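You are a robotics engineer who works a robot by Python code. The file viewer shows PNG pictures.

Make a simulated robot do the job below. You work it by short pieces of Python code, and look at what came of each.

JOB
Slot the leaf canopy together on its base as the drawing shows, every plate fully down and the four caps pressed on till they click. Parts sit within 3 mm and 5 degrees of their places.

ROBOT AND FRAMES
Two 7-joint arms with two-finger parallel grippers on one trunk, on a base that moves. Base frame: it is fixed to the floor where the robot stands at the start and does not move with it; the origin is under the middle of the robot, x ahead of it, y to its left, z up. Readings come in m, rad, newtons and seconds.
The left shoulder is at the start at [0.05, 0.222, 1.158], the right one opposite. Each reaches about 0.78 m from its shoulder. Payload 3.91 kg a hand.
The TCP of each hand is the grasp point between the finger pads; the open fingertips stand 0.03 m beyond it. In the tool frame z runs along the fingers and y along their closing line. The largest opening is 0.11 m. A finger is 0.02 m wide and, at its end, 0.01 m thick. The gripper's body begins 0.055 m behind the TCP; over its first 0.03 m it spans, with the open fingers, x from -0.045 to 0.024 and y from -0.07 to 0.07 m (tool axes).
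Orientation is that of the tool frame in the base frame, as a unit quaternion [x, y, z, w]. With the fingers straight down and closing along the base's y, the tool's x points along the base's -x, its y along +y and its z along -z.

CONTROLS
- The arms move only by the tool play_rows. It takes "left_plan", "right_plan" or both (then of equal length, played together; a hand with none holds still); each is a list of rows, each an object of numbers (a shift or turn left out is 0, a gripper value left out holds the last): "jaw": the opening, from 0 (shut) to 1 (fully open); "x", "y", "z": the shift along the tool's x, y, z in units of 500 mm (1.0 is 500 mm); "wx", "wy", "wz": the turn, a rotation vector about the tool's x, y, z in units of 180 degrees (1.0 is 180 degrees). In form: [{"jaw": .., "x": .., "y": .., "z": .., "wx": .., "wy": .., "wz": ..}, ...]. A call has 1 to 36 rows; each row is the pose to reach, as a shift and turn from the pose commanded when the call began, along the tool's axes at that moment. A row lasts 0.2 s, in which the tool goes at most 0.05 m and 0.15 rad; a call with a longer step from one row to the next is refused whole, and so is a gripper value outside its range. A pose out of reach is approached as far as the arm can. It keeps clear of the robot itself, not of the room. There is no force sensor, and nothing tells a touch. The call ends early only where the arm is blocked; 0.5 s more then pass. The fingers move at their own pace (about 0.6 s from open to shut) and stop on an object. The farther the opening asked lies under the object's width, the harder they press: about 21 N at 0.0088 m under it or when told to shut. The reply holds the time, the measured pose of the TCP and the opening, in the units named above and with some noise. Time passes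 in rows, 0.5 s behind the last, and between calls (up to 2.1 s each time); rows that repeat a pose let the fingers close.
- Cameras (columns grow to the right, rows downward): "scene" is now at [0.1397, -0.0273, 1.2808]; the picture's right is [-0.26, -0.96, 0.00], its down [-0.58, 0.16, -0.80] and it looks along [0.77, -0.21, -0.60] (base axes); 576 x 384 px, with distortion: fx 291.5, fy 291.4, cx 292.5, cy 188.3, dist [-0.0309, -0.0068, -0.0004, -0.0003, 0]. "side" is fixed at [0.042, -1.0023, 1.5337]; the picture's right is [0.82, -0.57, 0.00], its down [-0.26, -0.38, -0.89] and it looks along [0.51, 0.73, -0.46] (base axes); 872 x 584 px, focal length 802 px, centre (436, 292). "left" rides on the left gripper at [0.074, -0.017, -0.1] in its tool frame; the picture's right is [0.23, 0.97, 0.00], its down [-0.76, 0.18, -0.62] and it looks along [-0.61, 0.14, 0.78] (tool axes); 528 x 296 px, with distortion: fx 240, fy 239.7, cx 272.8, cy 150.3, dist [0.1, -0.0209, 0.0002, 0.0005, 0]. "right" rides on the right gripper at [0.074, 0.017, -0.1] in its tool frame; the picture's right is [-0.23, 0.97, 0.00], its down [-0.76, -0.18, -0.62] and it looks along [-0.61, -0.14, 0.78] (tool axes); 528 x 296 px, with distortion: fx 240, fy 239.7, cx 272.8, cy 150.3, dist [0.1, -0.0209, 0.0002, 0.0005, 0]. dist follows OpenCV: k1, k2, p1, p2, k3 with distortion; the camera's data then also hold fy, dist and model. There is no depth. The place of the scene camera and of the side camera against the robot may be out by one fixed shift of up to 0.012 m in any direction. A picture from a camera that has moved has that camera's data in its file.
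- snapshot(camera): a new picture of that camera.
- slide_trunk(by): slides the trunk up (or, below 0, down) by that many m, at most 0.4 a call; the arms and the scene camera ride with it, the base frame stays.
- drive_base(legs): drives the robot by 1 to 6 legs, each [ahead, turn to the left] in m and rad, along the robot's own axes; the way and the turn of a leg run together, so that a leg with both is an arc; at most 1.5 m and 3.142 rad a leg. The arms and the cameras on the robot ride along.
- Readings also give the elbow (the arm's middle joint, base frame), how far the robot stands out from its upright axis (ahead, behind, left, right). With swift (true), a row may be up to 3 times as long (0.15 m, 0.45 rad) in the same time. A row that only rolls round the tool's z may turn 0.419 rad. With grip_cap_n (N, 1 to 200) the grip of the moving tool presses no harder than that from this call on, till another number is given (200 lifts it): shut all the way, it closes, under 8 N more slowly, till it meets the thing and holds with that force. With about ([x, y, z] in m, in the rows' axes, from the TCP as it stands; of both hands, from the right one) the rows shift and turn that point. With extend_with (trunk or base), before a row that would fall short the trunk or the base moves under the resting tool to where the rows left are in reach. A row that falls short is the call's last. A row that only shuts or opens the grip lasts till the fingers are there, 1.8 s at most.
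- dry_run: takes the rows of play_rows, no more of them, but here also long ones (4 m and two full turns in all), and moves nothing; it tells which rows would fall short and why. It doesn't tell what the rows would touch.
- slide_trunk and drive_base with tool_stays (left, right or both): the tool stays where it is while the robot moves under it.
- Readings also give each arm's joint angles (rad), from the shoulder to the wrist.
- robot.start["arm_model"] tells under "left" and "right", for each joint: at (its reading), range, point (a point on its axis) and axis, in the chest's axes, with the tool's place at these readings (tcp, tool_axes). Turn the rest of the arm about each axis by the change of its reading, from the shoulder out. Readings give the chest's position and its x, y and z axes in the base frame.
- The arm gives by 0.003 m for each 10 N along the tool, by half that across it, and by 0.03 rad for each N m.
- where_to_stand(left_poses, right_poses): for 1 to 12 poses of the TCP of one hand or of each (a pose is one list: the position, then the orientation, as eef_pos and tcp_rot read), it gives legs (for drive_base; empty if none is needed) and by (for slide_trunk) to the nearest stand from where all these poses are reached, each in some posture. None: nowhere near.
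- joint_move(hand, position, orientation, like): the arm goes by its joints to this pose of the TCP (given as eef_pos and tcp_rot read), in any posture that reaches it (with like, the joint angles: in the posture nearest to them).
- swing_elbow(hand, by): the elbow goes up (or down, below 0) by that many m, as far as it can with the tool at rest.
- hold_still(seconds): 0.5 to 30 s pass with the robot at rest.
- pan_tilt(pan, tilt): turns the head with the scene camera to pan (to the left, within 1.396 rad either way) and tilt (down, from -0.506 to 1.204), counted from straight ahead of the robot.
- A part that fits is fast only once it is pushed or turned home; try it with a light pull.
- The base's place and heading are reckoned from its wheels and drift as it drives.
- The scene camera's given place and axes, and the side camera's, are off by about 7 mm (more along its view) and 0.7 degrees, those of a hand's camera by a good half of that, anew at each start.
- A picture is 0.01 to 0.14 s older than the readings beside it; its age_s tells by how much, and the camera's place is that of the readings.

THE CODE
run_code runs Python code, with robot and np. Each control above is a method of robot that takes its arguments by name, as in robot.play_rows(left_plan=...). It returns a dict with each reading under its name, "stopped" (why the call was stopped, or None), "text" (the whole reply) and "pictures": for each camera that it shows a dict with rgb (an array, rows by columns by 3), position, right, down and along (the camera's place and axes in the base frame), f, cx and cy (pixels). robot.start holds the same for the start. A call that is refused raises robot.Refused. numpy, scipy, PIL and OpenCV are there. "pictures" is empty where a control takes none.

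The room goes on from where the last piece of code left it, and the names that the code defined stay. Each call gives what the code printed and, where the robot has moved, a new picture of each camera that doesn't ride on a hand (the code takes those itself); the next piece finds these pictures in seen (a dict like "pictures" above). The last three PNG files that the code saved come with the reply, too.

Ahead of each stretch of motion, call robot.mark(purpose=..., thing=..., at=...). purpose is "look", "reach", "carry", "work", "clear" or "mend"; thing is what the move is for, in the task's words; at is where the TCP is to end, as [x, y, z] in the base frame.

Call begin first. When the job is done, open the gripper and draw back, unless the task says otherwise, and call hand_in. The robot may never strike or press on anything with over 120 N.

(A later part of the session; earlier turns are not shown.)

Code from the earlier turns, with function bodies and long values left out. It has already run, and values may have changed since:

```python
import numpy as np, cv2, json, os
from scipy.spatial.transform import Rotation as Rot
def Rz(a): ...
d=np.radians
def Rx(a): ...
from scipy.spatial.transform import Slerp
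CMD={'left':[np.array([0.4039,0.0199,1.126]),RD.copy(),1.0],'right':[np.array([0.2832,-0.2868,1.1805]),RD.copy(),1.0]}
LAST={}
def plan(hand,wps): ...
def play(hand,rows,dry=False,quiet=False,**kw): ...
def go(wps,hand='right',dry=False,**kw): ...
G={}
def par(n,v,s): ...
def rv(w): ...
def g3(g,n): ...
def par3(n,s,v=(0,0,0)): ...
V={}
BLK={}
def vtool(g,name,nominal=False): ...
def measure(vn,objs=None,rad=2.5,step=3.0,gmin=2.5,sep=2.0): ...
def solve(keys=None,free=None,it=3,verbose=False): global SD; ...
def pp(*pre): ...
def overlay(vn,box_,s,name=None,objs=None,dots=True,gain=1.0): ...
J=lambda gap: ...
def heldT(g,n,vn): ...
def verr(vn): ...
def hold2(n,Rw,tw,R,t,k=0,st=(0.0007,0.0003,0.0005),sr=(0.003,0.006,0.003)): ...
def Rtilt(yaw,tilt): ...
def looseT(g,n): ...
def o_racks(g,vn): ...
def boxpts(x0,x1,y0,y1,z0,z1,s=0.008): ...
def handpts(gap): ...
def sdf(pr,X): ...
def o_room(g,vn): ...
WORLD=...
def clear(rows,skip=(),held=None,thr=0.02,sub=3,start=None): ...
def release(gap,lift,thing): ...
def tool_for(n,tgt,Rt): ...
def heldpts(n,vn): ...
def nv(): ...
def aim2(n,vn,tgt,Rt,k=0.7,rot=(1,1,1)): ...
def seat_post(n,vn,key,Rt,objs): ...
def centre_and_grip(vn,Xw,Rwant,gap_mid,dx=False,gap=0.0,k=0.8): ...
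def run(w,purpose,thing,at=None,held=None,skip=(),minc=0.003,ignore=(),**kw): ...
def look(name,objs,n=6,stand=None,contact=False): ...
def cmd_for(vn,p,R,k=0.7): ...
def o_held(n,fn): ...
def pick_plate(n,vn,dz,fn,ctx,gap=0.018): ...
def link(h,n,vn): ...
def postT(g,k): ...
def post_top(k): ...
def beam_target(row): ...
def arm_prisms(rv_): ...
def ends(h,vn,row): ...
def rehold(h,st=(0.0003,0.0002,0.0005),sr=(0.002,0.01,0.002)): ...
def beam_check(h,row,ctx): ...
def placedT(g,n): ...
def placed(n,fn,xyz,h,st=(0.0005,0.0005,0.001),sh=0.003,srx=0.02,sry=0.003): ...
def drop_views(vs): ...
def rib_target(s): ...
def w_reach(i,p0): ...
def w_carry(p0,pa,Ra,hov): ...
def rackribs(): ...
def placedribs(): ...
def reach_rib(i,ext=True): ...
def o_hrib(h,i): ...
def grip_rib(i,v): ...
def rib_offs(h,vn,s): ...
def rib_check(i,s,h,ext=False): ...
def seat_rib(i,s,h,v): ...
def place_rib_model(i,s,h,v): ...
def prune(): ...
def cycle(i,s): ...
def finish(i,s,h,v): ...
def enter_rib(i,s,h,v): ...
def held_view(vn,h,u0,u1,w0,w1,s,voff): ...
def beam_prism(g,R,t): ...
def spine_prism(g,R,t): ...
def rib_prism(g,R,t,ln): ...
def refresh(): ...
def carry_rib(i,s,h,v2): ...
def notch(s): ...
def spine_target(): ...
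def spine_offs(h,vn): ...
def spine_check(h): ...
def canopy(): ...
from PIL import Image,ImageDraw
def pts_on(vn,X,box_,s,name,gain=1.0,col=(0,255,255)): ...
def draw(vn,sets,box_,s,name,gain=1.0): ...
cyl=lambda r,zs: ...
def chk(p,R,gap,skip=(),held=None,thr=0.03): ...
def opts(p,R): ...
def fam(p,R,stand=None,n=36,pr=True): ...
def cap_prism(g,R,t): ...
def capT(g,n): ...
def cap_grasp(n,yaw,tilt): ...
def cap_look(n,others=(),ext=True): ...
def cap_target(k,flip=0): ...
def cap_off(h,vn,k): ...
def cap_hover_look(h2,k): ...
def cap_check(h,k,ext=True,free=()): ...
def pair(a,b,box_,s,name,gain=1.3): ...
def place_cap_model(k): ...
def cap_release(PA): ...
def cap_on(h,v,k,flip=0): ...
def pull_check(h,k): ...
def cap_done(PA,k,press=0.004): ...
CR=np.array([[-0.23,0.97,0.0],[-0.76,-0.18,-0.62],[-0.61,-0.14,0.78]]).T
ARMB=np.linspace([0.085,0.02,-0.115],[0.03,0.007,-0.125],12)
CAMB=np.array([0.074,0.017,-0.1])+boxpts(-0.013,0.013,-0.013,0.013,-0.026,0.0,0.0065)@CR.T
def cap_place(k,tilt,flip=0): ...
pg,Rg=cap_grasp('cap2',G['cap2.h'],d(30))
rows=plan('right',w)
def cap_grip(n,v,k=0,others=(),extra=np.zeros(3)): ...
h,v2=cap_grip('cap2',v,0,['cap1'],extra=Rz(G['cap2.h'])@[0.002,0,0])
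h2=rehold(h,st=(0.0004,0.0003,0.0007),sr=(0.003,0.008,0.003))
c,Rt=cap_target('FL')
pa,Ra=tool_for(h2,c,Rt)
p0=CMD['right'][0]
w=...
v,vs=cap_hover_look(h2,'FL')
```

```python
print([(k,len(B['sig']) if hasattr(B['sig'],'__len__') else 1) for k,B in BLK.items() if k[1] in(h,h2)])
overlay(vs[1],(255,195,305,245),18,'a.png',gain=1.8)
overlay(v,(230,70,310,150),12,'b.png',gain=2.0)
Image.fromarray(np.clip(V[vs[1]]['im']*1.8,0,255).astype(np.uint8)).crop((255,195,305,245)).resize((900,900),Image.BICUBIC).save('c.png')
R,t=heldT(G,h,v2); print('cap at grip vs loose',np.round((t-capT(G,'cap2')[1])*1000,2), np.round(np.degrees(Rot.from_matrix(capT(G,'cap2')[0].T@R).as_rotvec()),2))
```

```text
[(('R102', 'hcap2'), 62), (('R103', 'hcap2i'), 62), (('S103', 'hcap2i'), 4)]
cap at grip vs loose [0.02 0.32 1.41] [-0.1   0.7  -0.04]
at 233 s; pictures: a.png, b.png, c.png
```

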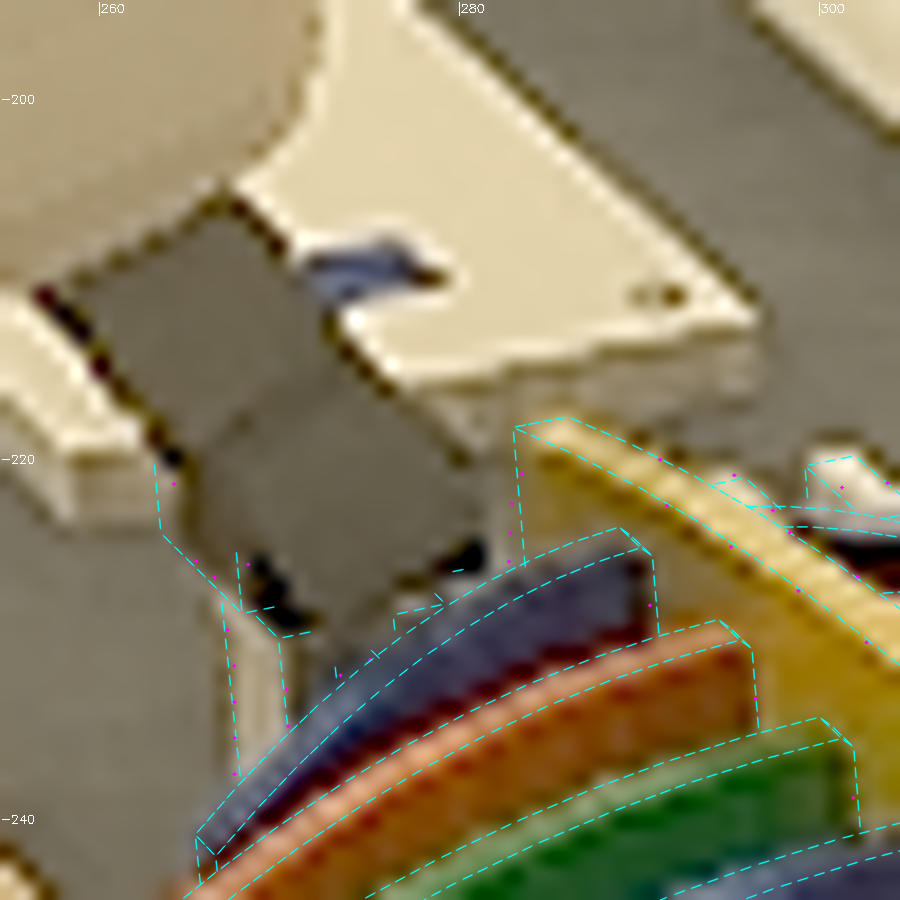

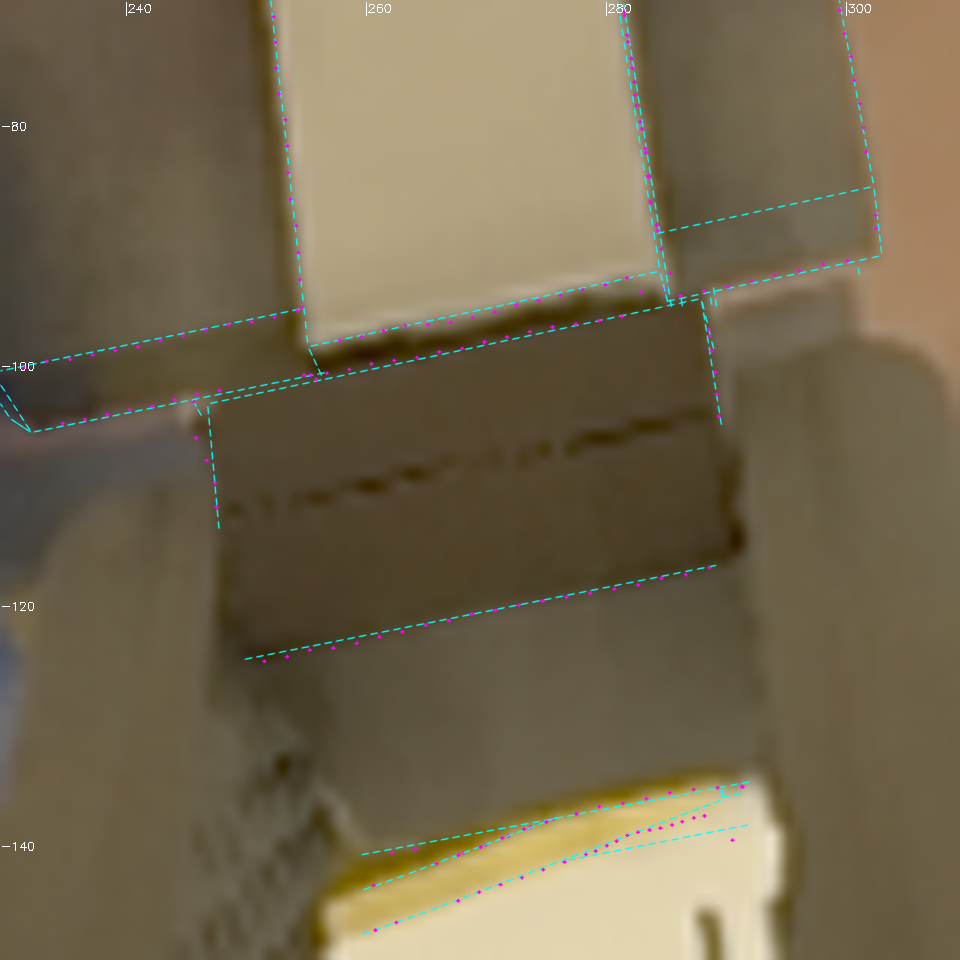

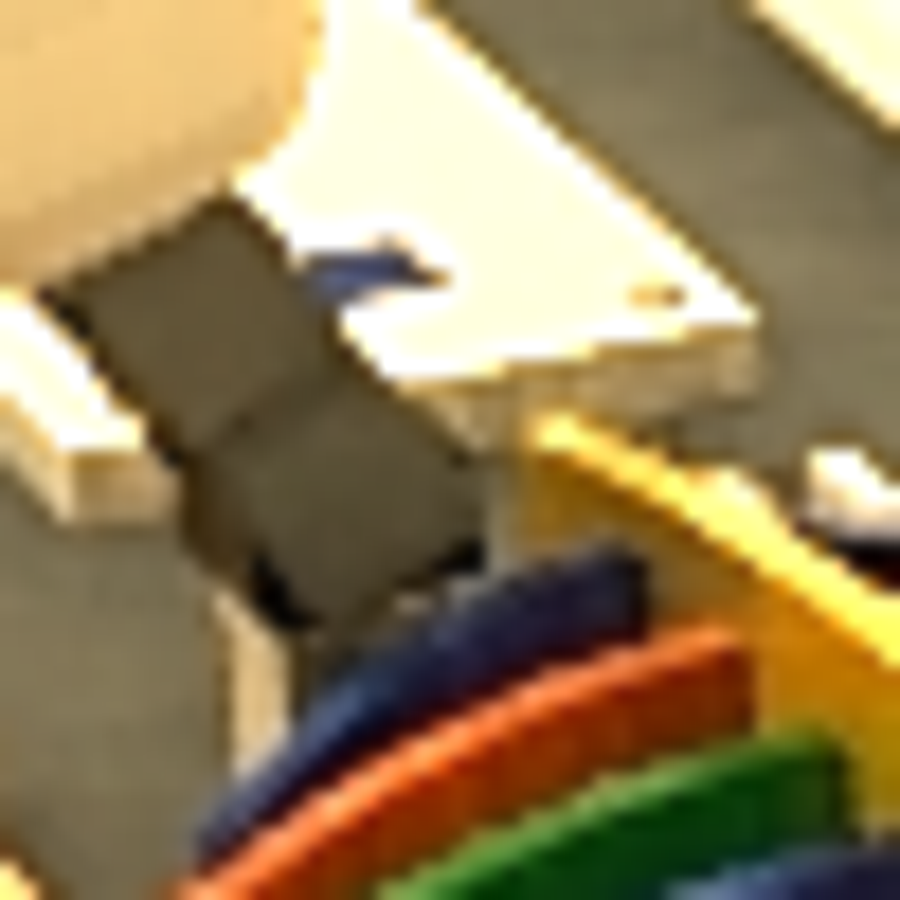

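```python
G['cap.w']=0.0122
tt=g3(G,h2+'.t'); ray_=tt+[0,0,-0.007]-np.array([0.074,0.017,-0.1]); ray_/=np.linalg.norm(ray_)
par3(h2+'.t',(0.0003,0.0002,0.0004),tt+0.0012*ray_*[1,0,1]); G[h2+'.ry']=d(30.3); cap_off(h2,v,'FL')
PA,h3,v,vs,e=cap_on(h2,v,'FL')
overlay(v,(190,20,390,170),5,'a.png',gain=1.5,dots=False)
assert e[0][2]<0.0025 and np.abs(e[0][:2]).max()<0.002,'not on'
go([dict(p=PA+[0,0,-0.008],v=0.004)])
h4,v,vs,e=cap_check(h3,'FL'); drop_views(vs); vprev,vsprev=v,vs
overlay(v,(190,20,390,170),5,'b.png',gain=1.5,dots=False); overlay(vs[1],(255,195,305,245),14,'c.png',gain=1.6,dots=False)
```

```text
cap vs seat mm [-0.82 -1.03 10.69] deg [ 0.16 -0.1   0.41]  bottom over base top 94.17
t=234.7 p=[0.5682 0.308  0.9766] err_mm=[-1.7 -0.   3.1] yaw=-5.00 roterr_deg=[ 0.25 -0.17 -0.07] gap=0.024 q=[1.496, -0.077, -1.751, 1.374, -2.08, 1.635, -1.077] chest=[0.1711, 0.0412, 1.2191] stopped=None
R104 pic-cmd mm [-2.25 -0.98  3.16] deg [ 0.31 -0.27 -0.19]
R104 fit-cmd mm [-2.22 -0.74  2.38] deg [ 0.35 -0.01 -0.03]
hcap2ii.tx=4.70(0.16)  hcap2ii.ty=-0.16(0.11)  hcap2ii.tz=33.49(0.27)  hcap2ii.rx=-0.11(0.21)  hcap2ii.ry=31.44(0.25)  hcap2ii.rz=0.08(0.21)
   cap vs seat mm [-1.53 -0.12  0.81] deg [ 0.26  1.21 -0.13]  bottom over base top 84.3
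t=235.5 p=[0.5672 0.3072 0.9754] err_mm=[-2.7 -0.8  7.9] yaw=-5.05 roterr_deg=[ 0.34 -0.65 -0.04] gap=0.024 q=[1.496, -0.08, -1.754, 1.374, -2.087, 1.635, -1.072] chest=[0.17, 0.0408, 1.2191] stopped=None
R105 pic-cmd mm [-2.73 -0.8   8.36] deg [ 0.45 -0.66 -0.  ]
R105 fit-cmd mm [-2.6  -0.7   8.31] deg [ 0.43 -0.29 -0.07]
hcap2iii.tx=4.95(0.16)  hcap2iii.ty=-0.20(0.10)  hcap2iii.tz=33.13(0.28)  hcap2iii.rx=-0.17(0.21)  hcap2iii.ry=31.75(0.24)  hcap2iii.rz=0.12(0.21)
   cap vs seat mm [-2.15 -0.1   1.  ] deg [ 0.43  1.25 -0.18]  bottom over base top 84.48
at 236 s; pictures: scene, side, a.png, b.png, c.png
```

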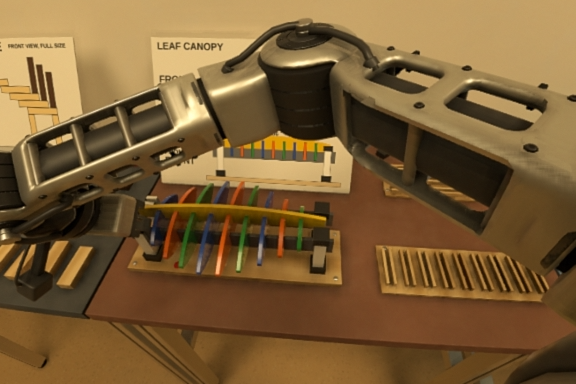

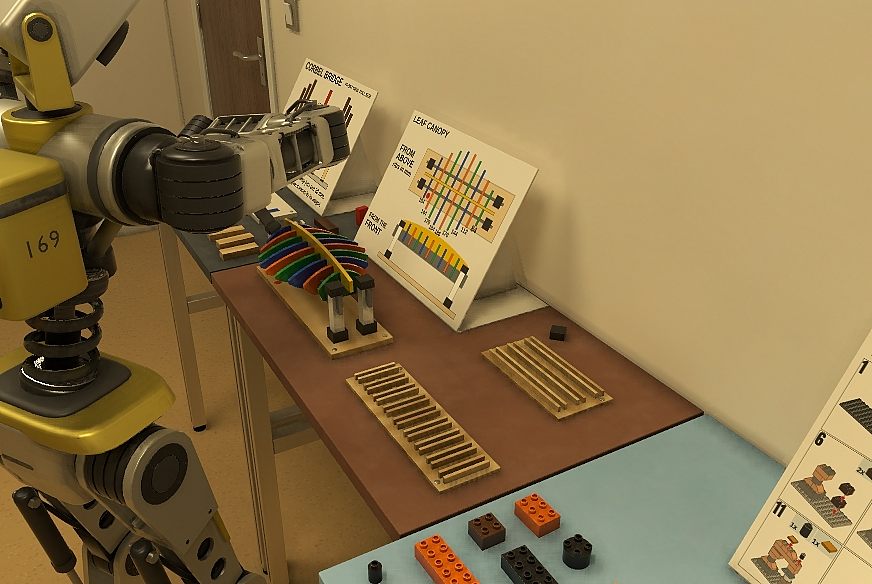

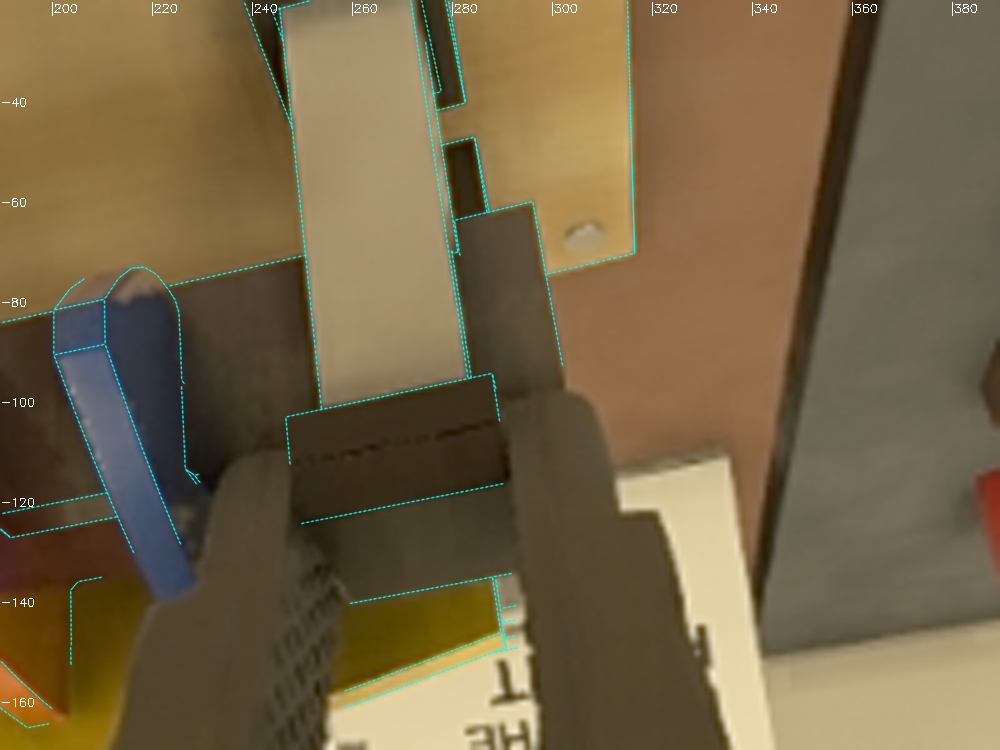

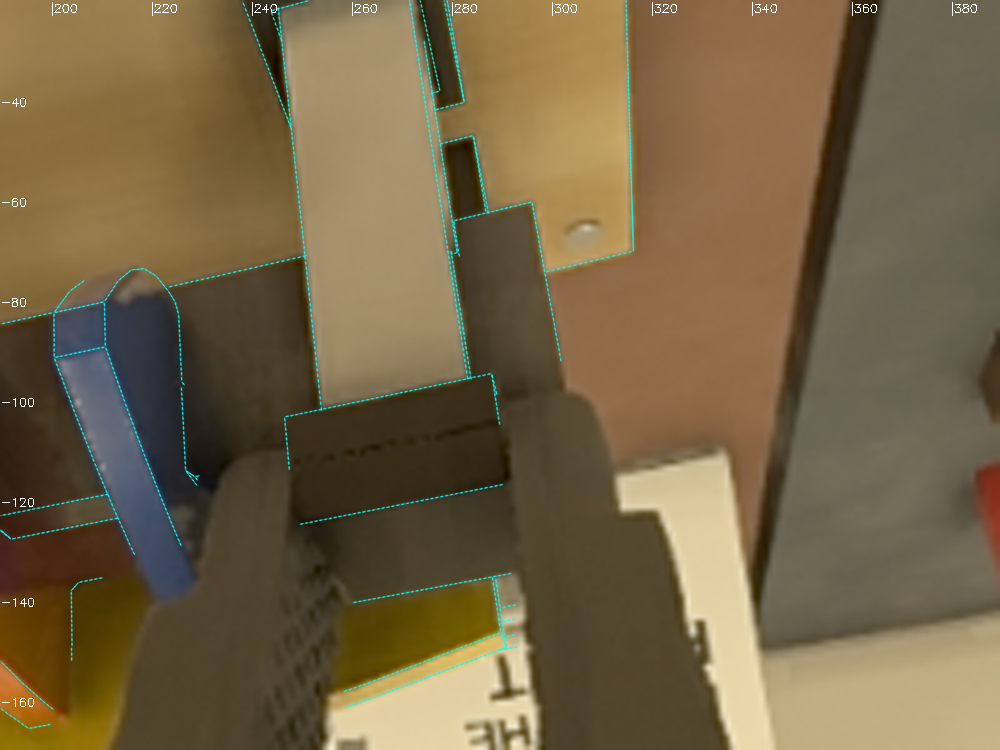

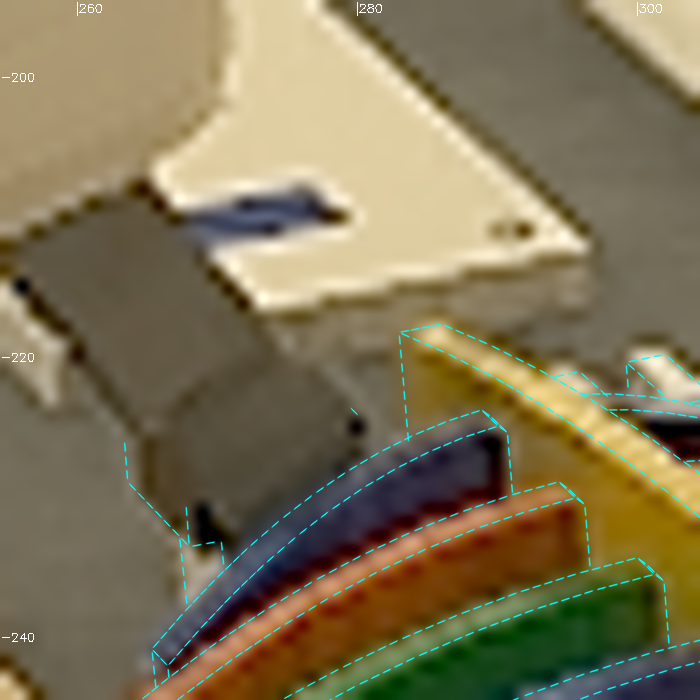

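```python
go([dict(p=PA+[0,0,0.0031],v=0.005)])
h5,v,vs,e=pull_check(h4,'FL')
pair(vsprev[1],vs[1],(250,195,330,285),6,'b.png'); pair(vprev,v,(170,0,330,170),3,'c.png'); pair(vsprev[2],vs[2],(115,185,195,275),6,'a.png')
```

```text
t=236.6 p=[0.5695 0.3078 0.9773] err_mm=[-0.4 -0.2 -1.3] yaw=-4.70 roterr_deg=[0.1  0.2  0.12] gap=0.024 q=[1.501, -0.073, -1.747, 1.374, -2.07, 1.635, -1.084] chest=[0.1701, 0.0414, 1.2187] stopped=None
R106 pic-cmd mm [-1.53 -0.69 -1.87] deg [ 0.1   0.35 -0.05]
R106 fit-cmd mm [-1.85 -0.47 -2.69] deg [-0.03 -0.07 -0.01]
hcap2iiii.tx=5.05(0.17)  hcap2iiii.ty=-0.14(0.11)  hcap2iiii.tz=32.94(0.30)  hcap2iiii.rx=-0.19(0.21)  hcap2iiii.ry=31.85(0.25)  hcap2iiii.rz=0.13(0.21)
   cap vs seat mm [-1.71  0.01  1.17] deg [-0.02  1.52 -0.14]  bottom over base top 84.65
   cap vs seat mm [-1.54 -0.1   1.89] deg [ 0.09  1.99 -0.14]  bottom over base top 85.32
   beam end rose 0.83 ribs right to left [-0.09 -0.2   0.02  0.16  0.25  0.35  0.45  0.51  0.66]
at 237 s; pictures: scene, side, b.png, c.png, a.png
```

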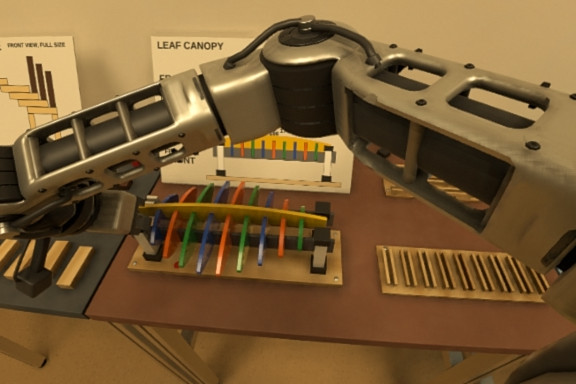

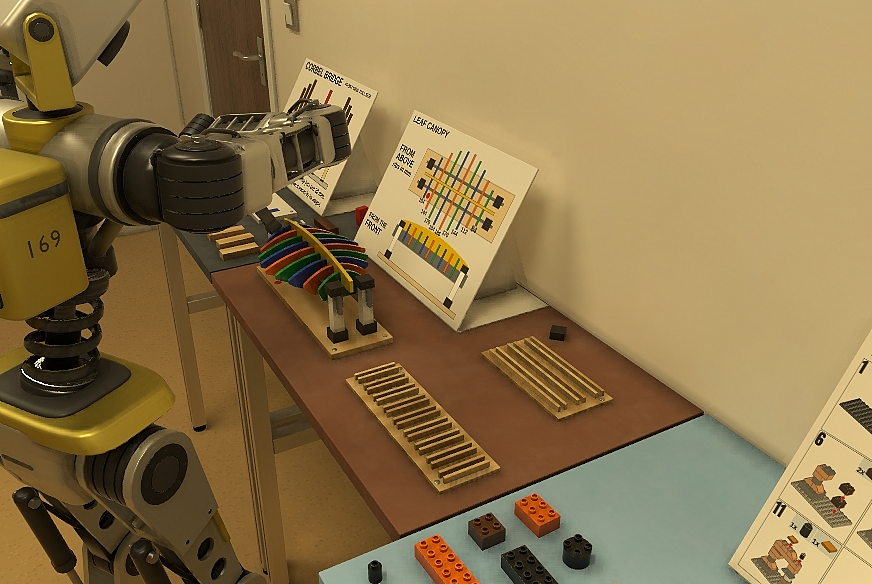

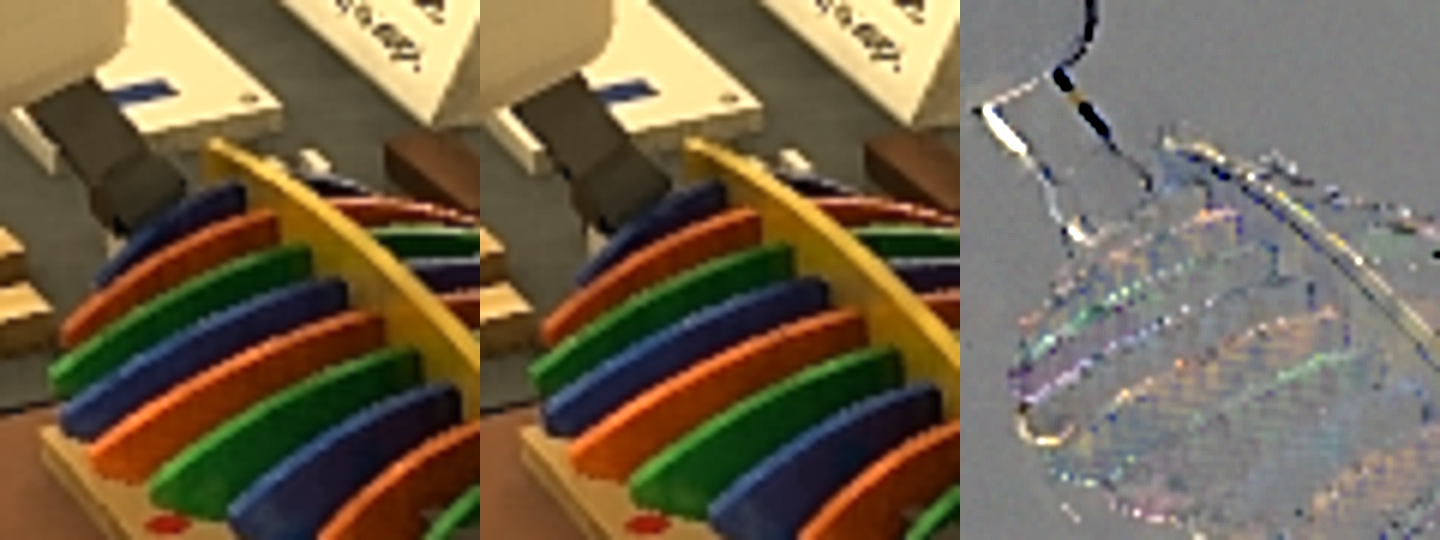

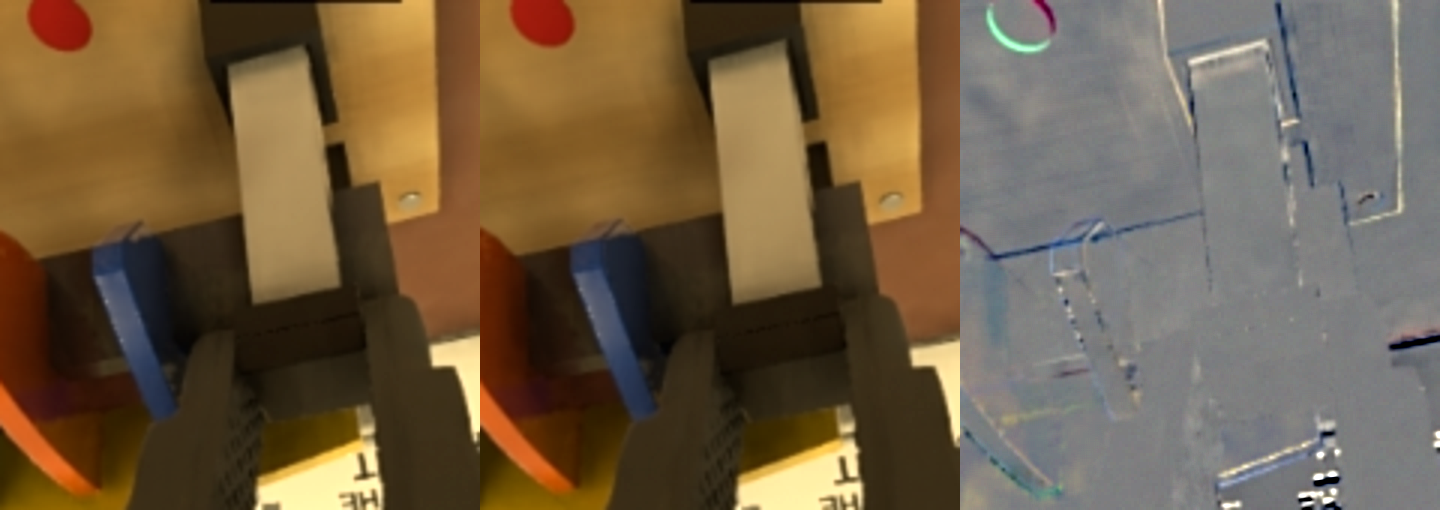

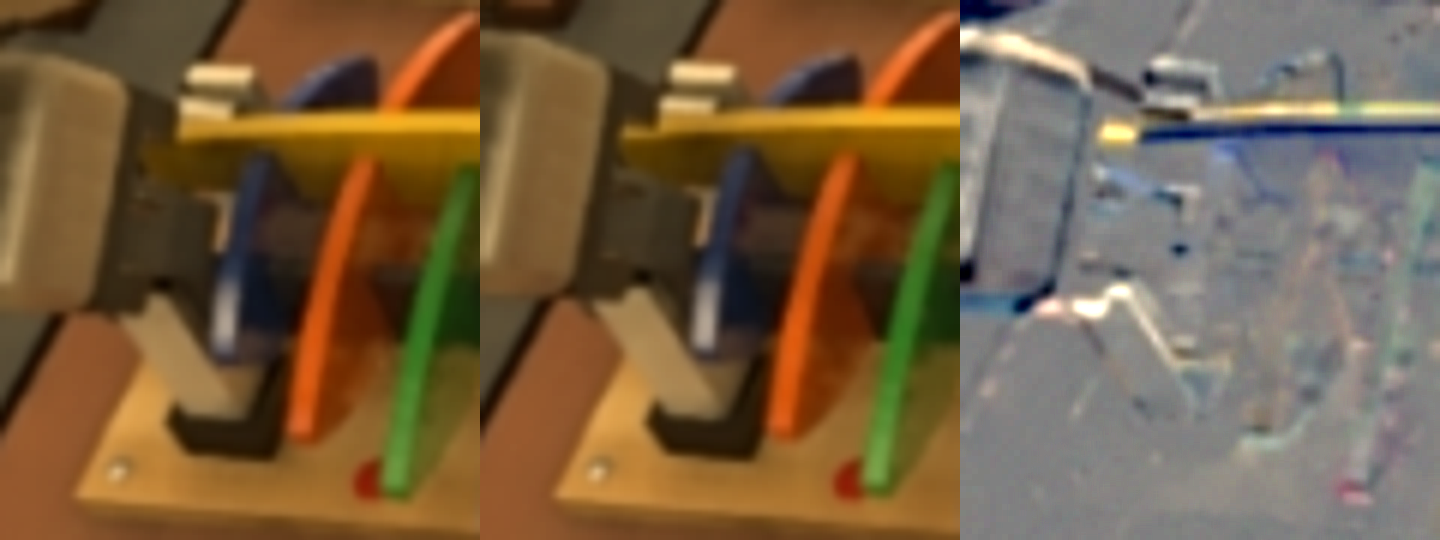

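```python
cap_done(PA,'FL')
yaw1=G['cap1.h']-np.pi/2; fw=Rz(G['cap1.h']+np.pi/2)[:,0]
pg,Rg=cap_grasp('cap1',yaw1,d(-27)); pg=pg+0.0015*fw; p0,R0,_=CMD['right']
sl=Slerp([0,1],Rot.from_matrix([R0,Rg])); print(np.degrees((Rot.from_matrix(R0).inv()*Rot.from_matrix(Rg)).as_rotvec()))
w=[dict(p=p0+[0,0,0.068],v=0.028,r=0.022),dict(p=[0.65,-0.06,1.05],jaw=J(0.04),R=sl(0.66).as_matrix(),r=0.06),dict(p=pg-0.04*fw+[0,0,0.07],R=Rg,r=0.03),dict(p=pg,v=0.02)]
rows=plan('right',w); clear(rows,thr=0.04); print(play('right',rows,dry=True))
for r_ in rows[::3]:
    Q=fam(r_[0],r_[1],pr=False); q=Q[np.argmin(np.abs(Q[:,2]+1.45))] if len(Q) else None; print(np.round(r_[0],3),np.round(r_[1][:,2],2),None if q is None else np.round(q,2))
```

```text
t=237.5 p=[0.5691 0.307  0.9771] err_mm=[-0.8 -1.   5.6] yaw=-4.90 roterr_deg=[-0.08 -0.05 -0.16] gap=0.024 q=[1.497, -0.08, -1.751, 1.363, -2.075, 1.635, -1.084] chest=[0.1706, 0.0415, 1.2184] stopped=None
t=238.2 p=[0.5699 0.3075 0.9753] err_mm=[-0.  -0.5  0.3] yaw=-4.90 roterr_deg=[-0.08 -0.05 -0.16] gap=0.0298 q=[1.497, -0.077, -1.752, 1.368, -2.075, 1.634, -1.08] chest=[0.1705, 0.0417, 1.2189] stopped=None
[  3.8636  26.8797 139.5824]
clearance mm (row of 26): hand-table 1.7(25), hand-pcFL 1.9(0), hand-qFL 5.2(0), hand-pr8 5.5(0), hand-pF 5.7(0), hand-cap1 7.8(25), hand-ps 11.4(0), hand-wall 11.5(25), hand-racks 14.9(24), hand-board 20.5(17), hand-pr7 30.3(0), hand-qBL 33.9(0), hand-pB 38.7(0)
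every row is in reach
[0.57  0.308 0.989] [ 0.5  -0.05 -0.86] [ 1.32 -0.07 -1.49  1.37 -2.33  1.83 -1.22]
[0.578 0.273 1.044] [ 0.48 -0.05 -0.88] [ 1.47  0.06 -1.47  1.55 -2.13  1.88 -1.03]
[0.597 0.184 1.045] [ 0.41 -0.03 -0.91] [ 1.42  0.39 -1.4   1.88 -2.07  1.89 -0.64]
[0.616 0.094 1.047] [ 0.36  0.02 -0.93] [ 1.5   0.76 -1.47  2.13 -1.94  1.72 -0.32]
[0.636 0.005 1.049] [ 0.32  0.09 -0.94] [ 1.65  1.16 -1.61  2.27 -1.86  1.5  -0.14]
[ 0.675 -0.077  1.036] [ 0.31  0.16 -0.94] [ 0.91  1.47 -0.89  2.21 -1.85  1.36 -0.15]
[ 0.758 -0.143  0.991] [ 0.32  0.23 -0.92] [ 1.26  1.54 -1.42  1.85 -1.71  1.02 -0.16]
[ 0.833 -0.193  0.941] [ 0.36  0.28 -0.89] [ 1.46  1.4  -1.8   1.4  -1.41  0.78 -0.26]
[ 0.858 -0.177  0.89 ] [ 0.36  0.28 -0.89] [ 1.22  1.25 -1.64  1.2  -1.36  0.7  -0.34]
at 238 s; pictures: scene, side
```

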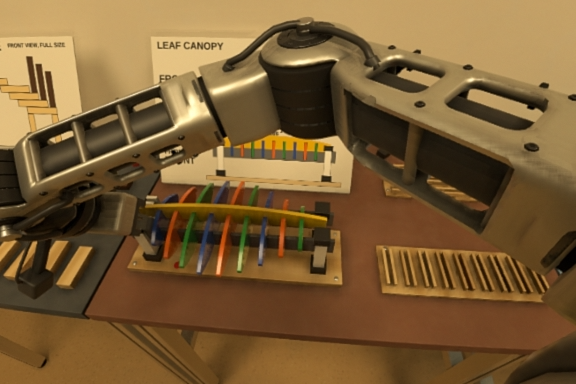

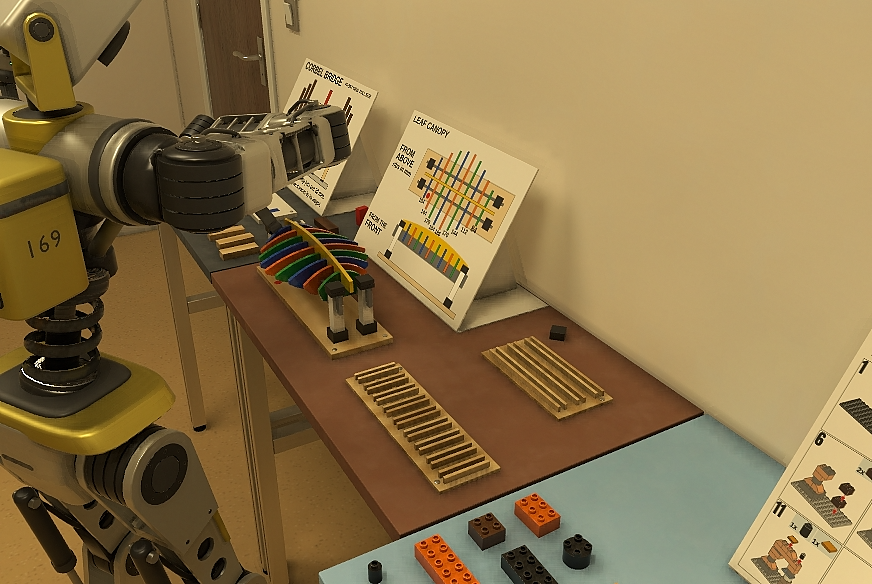

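```python
w=[dict(p=p0+[0,0,0.068],v=0.028,r=0.022),dict(p=[0.645,-0.10,1.05],jaw=J(0.04),R=sl(0.72).as_matrix(),r=0.06),dict(p=pg-0.04*fw+[0,0,0.07],R=Rg,r=0.03),dict(p=pg,v=0.02)]
clear(plan('right',w),thr=0.05)
run(w,'reach','cap',minc=0.0015,ignore=('table',))
v,vs=cap_look('cap1',['racks'])
R,t=vtool(G,v); print('wanted in tool',np.round(Rg.T@(capT(G,'cap1')[1]-pg)*1000,2))
overlay(v,(130,0,460,200),3,'a.png',gain=1.5); overlay(vs[2],(110,170,350,290),4.5,'b.png',dots=False); pp('pc')
```

```text
clearance mm (row of 26): hand-table 1.7(25), hand-pcFL 1.9(0), hand-qFL 5.2(0), hand-pr8 5.5(0), hand-pF 5.7(0), hand-cap1 7.8(25), hand-ps 11.4(0), hand-wall 11.5(25), hand-racks 14.9(24), hand-board 29.6(18), hand-pr7 30.3(0), hand-qBL 33.9(0), hand-pB 38.8(0), hand-pr3 45.5(8), hand-pr2 45.6(9), hand-pr4 45.7(7), hand-pr5 46.1(6), hand-pr1 46.3(10), hand-pr0 46.8(11), hand-pr6 46.8(5)
clearance mm (row of 26): hand-table 1.7(25), hand-pcFL 1.9(0), hand-qFL 5.2(0), hand-pr8 5.5(0), hand-pF 5.7(0), hand-cap1 7.8(25), hand-ps 11.4(0), hand-wall 11.5(25), hand-racks 14.9(24)
t=243.9 p=[ 0.8608 -0.1736  0.8818] err_mm=[-0.6  0.1  0. ] yaw=-141.46 roterr_deg=[ 0.16 -0.13  0.03] gap=0.0398 q=[1.173, 1.211, -1.623, 1.152, -1.342, 0.67, -0.365] chest=[0.1705, 0.0423, 1.2232] stopped=None
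R107 pic-cmd mm [-0.34 -0.42  0.29] deg [ 0.01 -0.22 -0.08]
R107 fit-cmd mm [-0.44  0.13 -0.15] deg [-0.   -0.15 -0.  ]
cap1.x=869.39(0.04)  cap1.y=-167.46(0.04)  cap1.h=-51.49(0.20)
cap in tool [-5.63  0.38 33.87] [ 21.33 -21.19 -88.13]
wanted in tool [-5.87  0.06 33.89]
pcFR.tx=-25.86(0.18)  pcFR.ty=-143.88(0.19)  pcFR.tz=83.45(0.16)  pcFR.h=0.54(0.65)  pcFR.rx=0.23(0.59)  pcFR.ry=-0.17(0.62)  pcBR.tx=25.77(0.20)  pcBR.ty=-143.96(0.18)  pcBR.tz=83.43(0.16)  pcBR.h=-0.77(0.71)  pcBR.rx=-0.20(0.58)  pcBR.ry=-0.19(0.62)  pcFL.tx=-25.89(0.34)  pcFL.ty=143.65(0.35)  pcFL.tz=83.34(0.49)  pcFL.h=0.27(0.80)  pcFL.rx=-0.73(0.75)  pcFL.ry=-0.24(0.82)
at 244 s; pictures: scene, side, a.png, b.png
```

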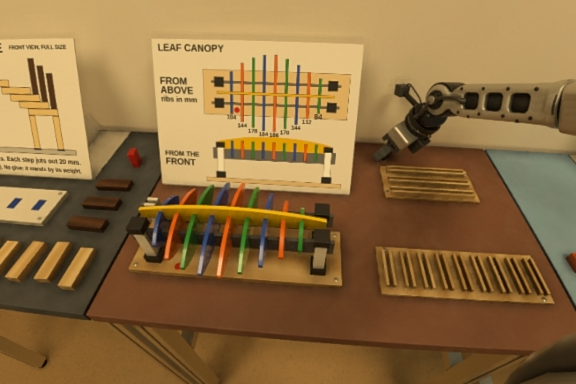

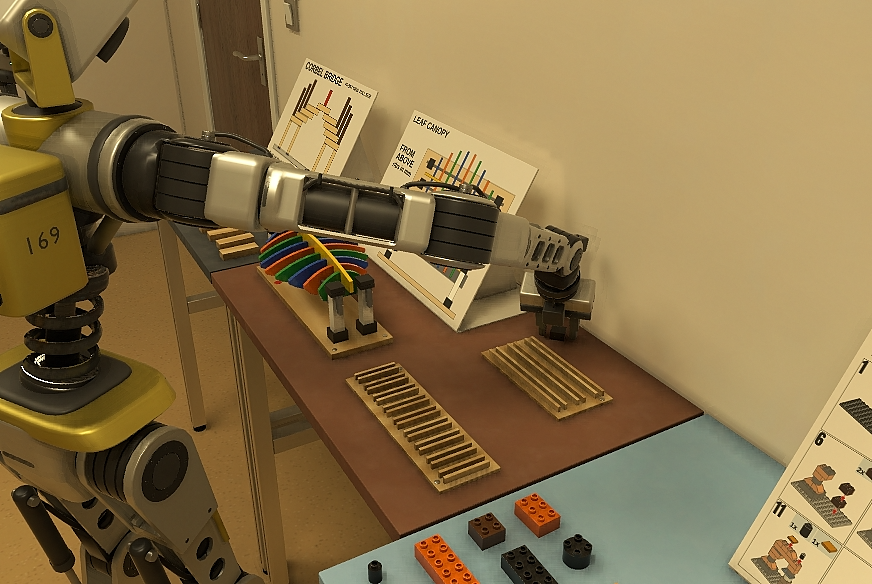

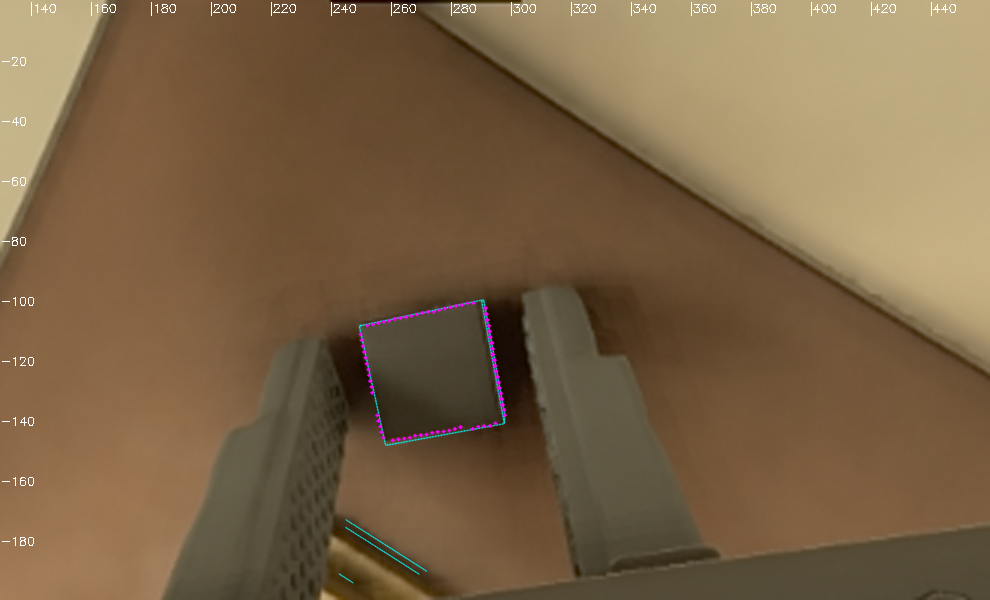

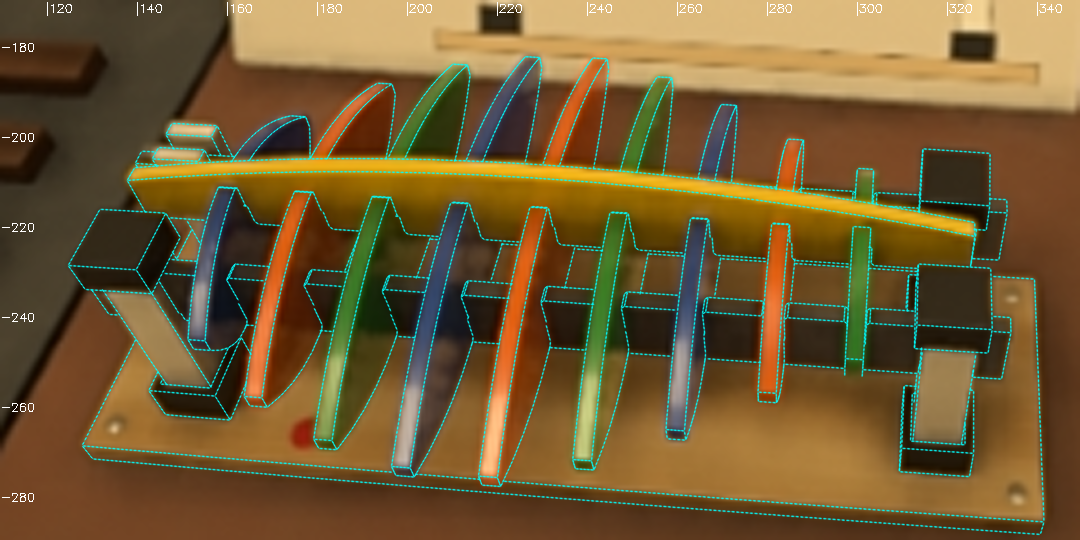

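```python
h,v2=cap_grip('cap1',v,1,[]); assert 0.022<LAST['right_finger_gap']<0.025
overlay(v2,(190,40,390,190),5,'b.png',gain=1.5)
h2=rehold(h,st=(0.0004,0.0003,0.0005),sr=(0.003,0.004,0.003)); o_held(h2,cap_prism)
c,Rt=cap_target('BL',1); pa,Ra=tool_for(h2,c,Rt); p0=CMD['right'][0]; print(pa,np.round(Ra[:,2],2)); chk(pa,Ra,0.03,thr=0.012)
w=[dict(p=p0-0.015*fw+[0,0,0.045],v=0.025,r=0.02),dict(p=[0.72,-0.17,1.01],r=0.05),dict(p=[0.61,0.0,1.045],R=Ra,r=0.06),dict(p=[pa[0],pa[1],1.04],r=0.025),dict(p=pa+[0,0,0.012],v=0.014)]
rows=plan('right',w); clear(rows,held=(heldpts(h2,v2),0.024),thr=0.035); print(play('right',rows,dry=True))
```

```text
corr [ 0.2  -0.25  0.  ] -0.01
t=244.6 p=[ 0.8607 -0.1736  0.8817] err_mm=[-0.7  0.1 -0.1] yaw=-141.46 roterr_deg=[ 0.16 -0.13  0.03] gap=0.0237 q=[1.173, 1.213, -1.623, 1.152, -1.342, 0.67, -0.365] chest=[0.1705, 0.0424, 1.2232] stopped=None
hcap1 in hand [-5.63  0.38 33.87] [  0.09 -27.11   0.03]
R108 pic-cmd mm [-0.44 -0.43  0.29] deg [ 0.01 -0.22 -0.07]
R108 fit-cmd mm [-0.38 -0.1   0.07] deg [ 0.05 -0.12 -0.01]
hcap1.tx=-7.41(0.25)  hcap1.ty=-0.15(0.30)  hcap1.tz=37.13(0.38)  hcap1.rx=0.02(0.23)  hcap1.ry=-27.01(0.28)  hcap1.rz=-0.08(0.20)
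[0.6242 0.3032 0.9794] [ 0.45 -0.04 -0.89]
clearance mm (row of 1): hand-pr8 5.4(0), hand-pB 5.5(0), hand-qBL 5.9(0), hand-ps 7.6(0)
clearance mm (row of 22): held-table 0.2(0), hand-table 5.5(0), held-qBL 6.7(21), hand-pr8 8.8(21), held-ps 11.3(20), hand-qBL 11.6(21), held-pB 12.1(21), hand-wall 12.4(0), hand-ps 13.6(21), held-pr8 17.4(21), hand-pB 17.5(21), hand-racks 20.8(0), held-racks 21.1(0), held-pcFL 28.0(21), held-qFL 31.6(21), hand-pcFL 32.2(21)
every row is in reach
at 245 s; pictures: scene, side, b.png
```

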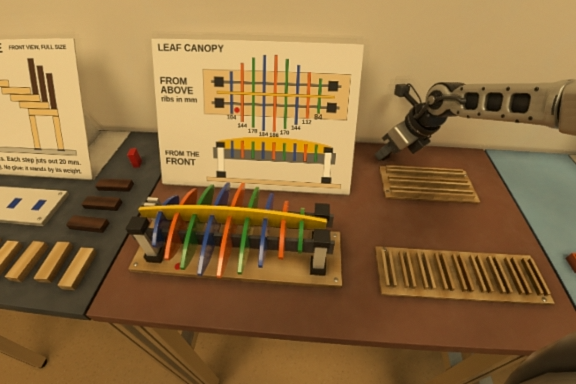

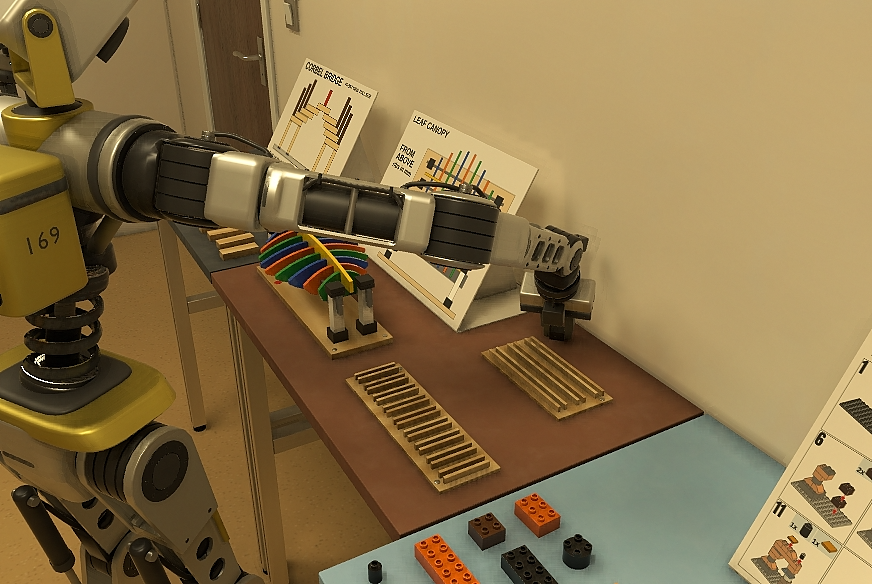

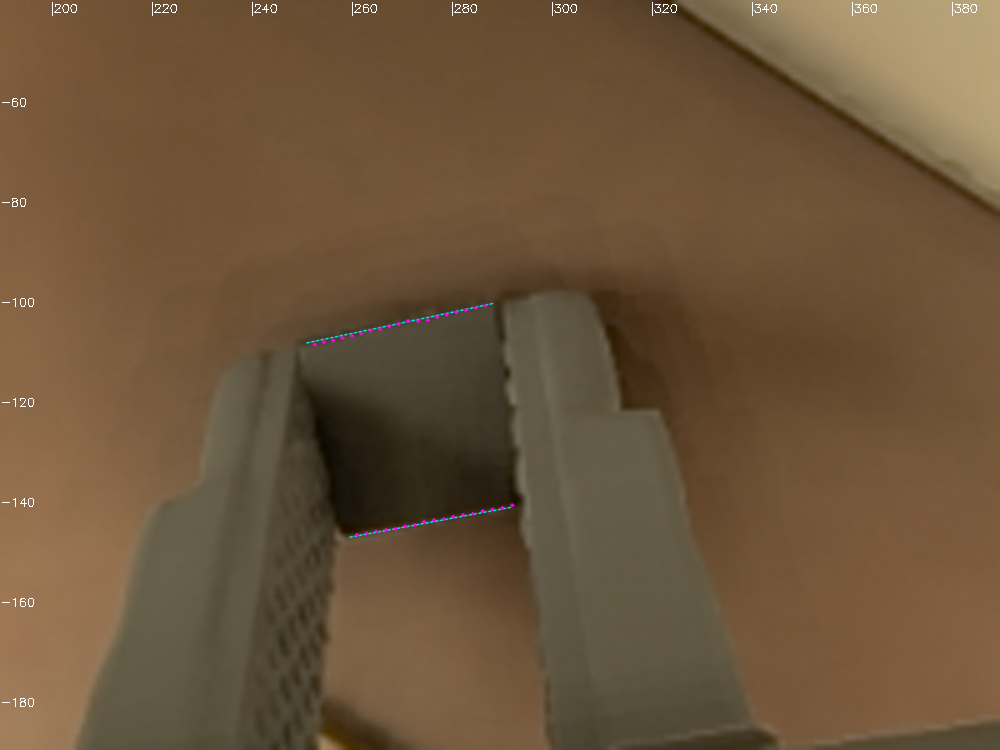

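```python
for k_ in [k_ for k_ in BLK if k_[1]==h]: BLK.pop(k_)
par3(h+'.t',(0.0002,0.0002,0.0002),np.array([-0.00555,-0.0001,0.0339]))
def fixray(hh,ref=h):
    cam=np.array([0.074,0.017,-0.1]); top=lambda n:g3(G,n+'.t')+rv(g3(G,ref+'.r'))@[0,0,-0.014]-cam
    a,b=top(hh),top(ref); sh=a*(np.linalg.norm(b)/np.linalg.norm(a)-1); G[hh+'.tx']+=sh[0]; G[hh+'.tz']+=sh[2]; print('   along-ray reset',np.round(sh*1000,2))
h2=rehold(h,st=(0.0003,0.0002,0.0002),sr=(0.003,0.004,0.003)); o_held(h2,cap_prism)
c,Rt=cap_target('BL',1); pa,Ra=tool_for(h2,c,Rt); print(pa); chk(pa,Ra,0.03,thr=0.012)
w=[dict(p=p0-0.015*fw+[0,0,0.045],v=0.025,r=0.02),dict(p=[0.72,-0.17,1.01],r=0.05),dict(p=[0.61,0.0,1.045],R=Ra,r=0.06),dict(p=[pa[0],pa[1],1.04],r=0.025),dict(p=pa+[0,0,0.012],v=0.014)]
run(w,'carry','cap',pa,held=(heldpts(h2,v2),0.024),ignore=('table',))
v,vs=cap_hover_look(h2,'BL'); fixray(h2); cap_off(h2,v,'BL'); pp('pB.')
overlay(v,(130,0,460,200),3,'a.png',gain=1.3); overlay(vs[2],(100,160,210,270),8,'c.png',dots=False); overlay(vs[1],(270,190,330,250),14,'b.png',gain=1.6,dots=False)
```

```text
[0.6241 0.3033 0.9757]
clearance mm (row of 1): hand-pB 1.8(0), hand-pr8 5.4(0), hand-qBL 5.9(0), hand-ps 5.9(0)
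clearance mm (row of 22): held-table 4.0(0), hand-table 5.6(0), held-qBL 6.7(21), hand-qBL 8.0(21), hand-pr8 8.6(21), held-ps 11.3(20), hand-ps 11.8(21), held-pB 12.1(21), hand-wall 12.4(0), hand-pB 13.8(21), held-pr8 17.4(21)
t=249.4 p=[0.623  0.3023 0.9872] err_mm=[-1.1 -1.  -0.5] yaw=175.23 roterr_deg=[ 0.17 -0.09  0.11] gap=0.0237 q=[1.442, 0.01, -1.618, 1.276, -2.138, 1.616, 1.855] chest=[0.1701, 0.0419, 1.2226] stopped=None
R109 pic-cmd mm [-1.91 -1.88 -0.36] deg [ 0.24 -0.14  0.08]
R109 fit-cmd mm [-0.12 -1.05 -0.19] deg [ 0.25 -0.28  0.05]
hcap1i.tx=-5.47(0.11)  hcap1i.ty=-0.12(0.20)  hcap1i.tz=34.25(0.16)  hcap1i.rx=0.00(0.17)  hcap1i.ry=-27.02(0.22)  hcap1i.rz=-0.06(0.15)
qBL.tx=0.18(0.19)  qBL.ty=0.15(0.18)  qBL.tz=0.17(0.19)  qBL.rx=-0.58(0.24)  qBL.ry=0.21(0.19)  qBL.rz=0.48(0.34)
   cap vs seat mm [ 0.34 -0.83 11.58] deg [ 0.26 -0.25  0.03]  bottom over base top 94.24
   along-ray reset [ 0.13  0.03 -0.22]
   cap vs seat mm [ 0.35 -0.83 11.84] deg [ 0.26 -0.25  0.03]  bottom over base top 94.5
pB.tx=26.52(0.14)  pB.ty=-0.02(0.13)  pB.tz=52.22(0.11)  pB.h=-90.00(0.03)  pB.rx=1.19(0.27)  pB.ry=-0.06(0.03)
at 249 s; pictures: scene, side, a.png, c.png, b.png
```

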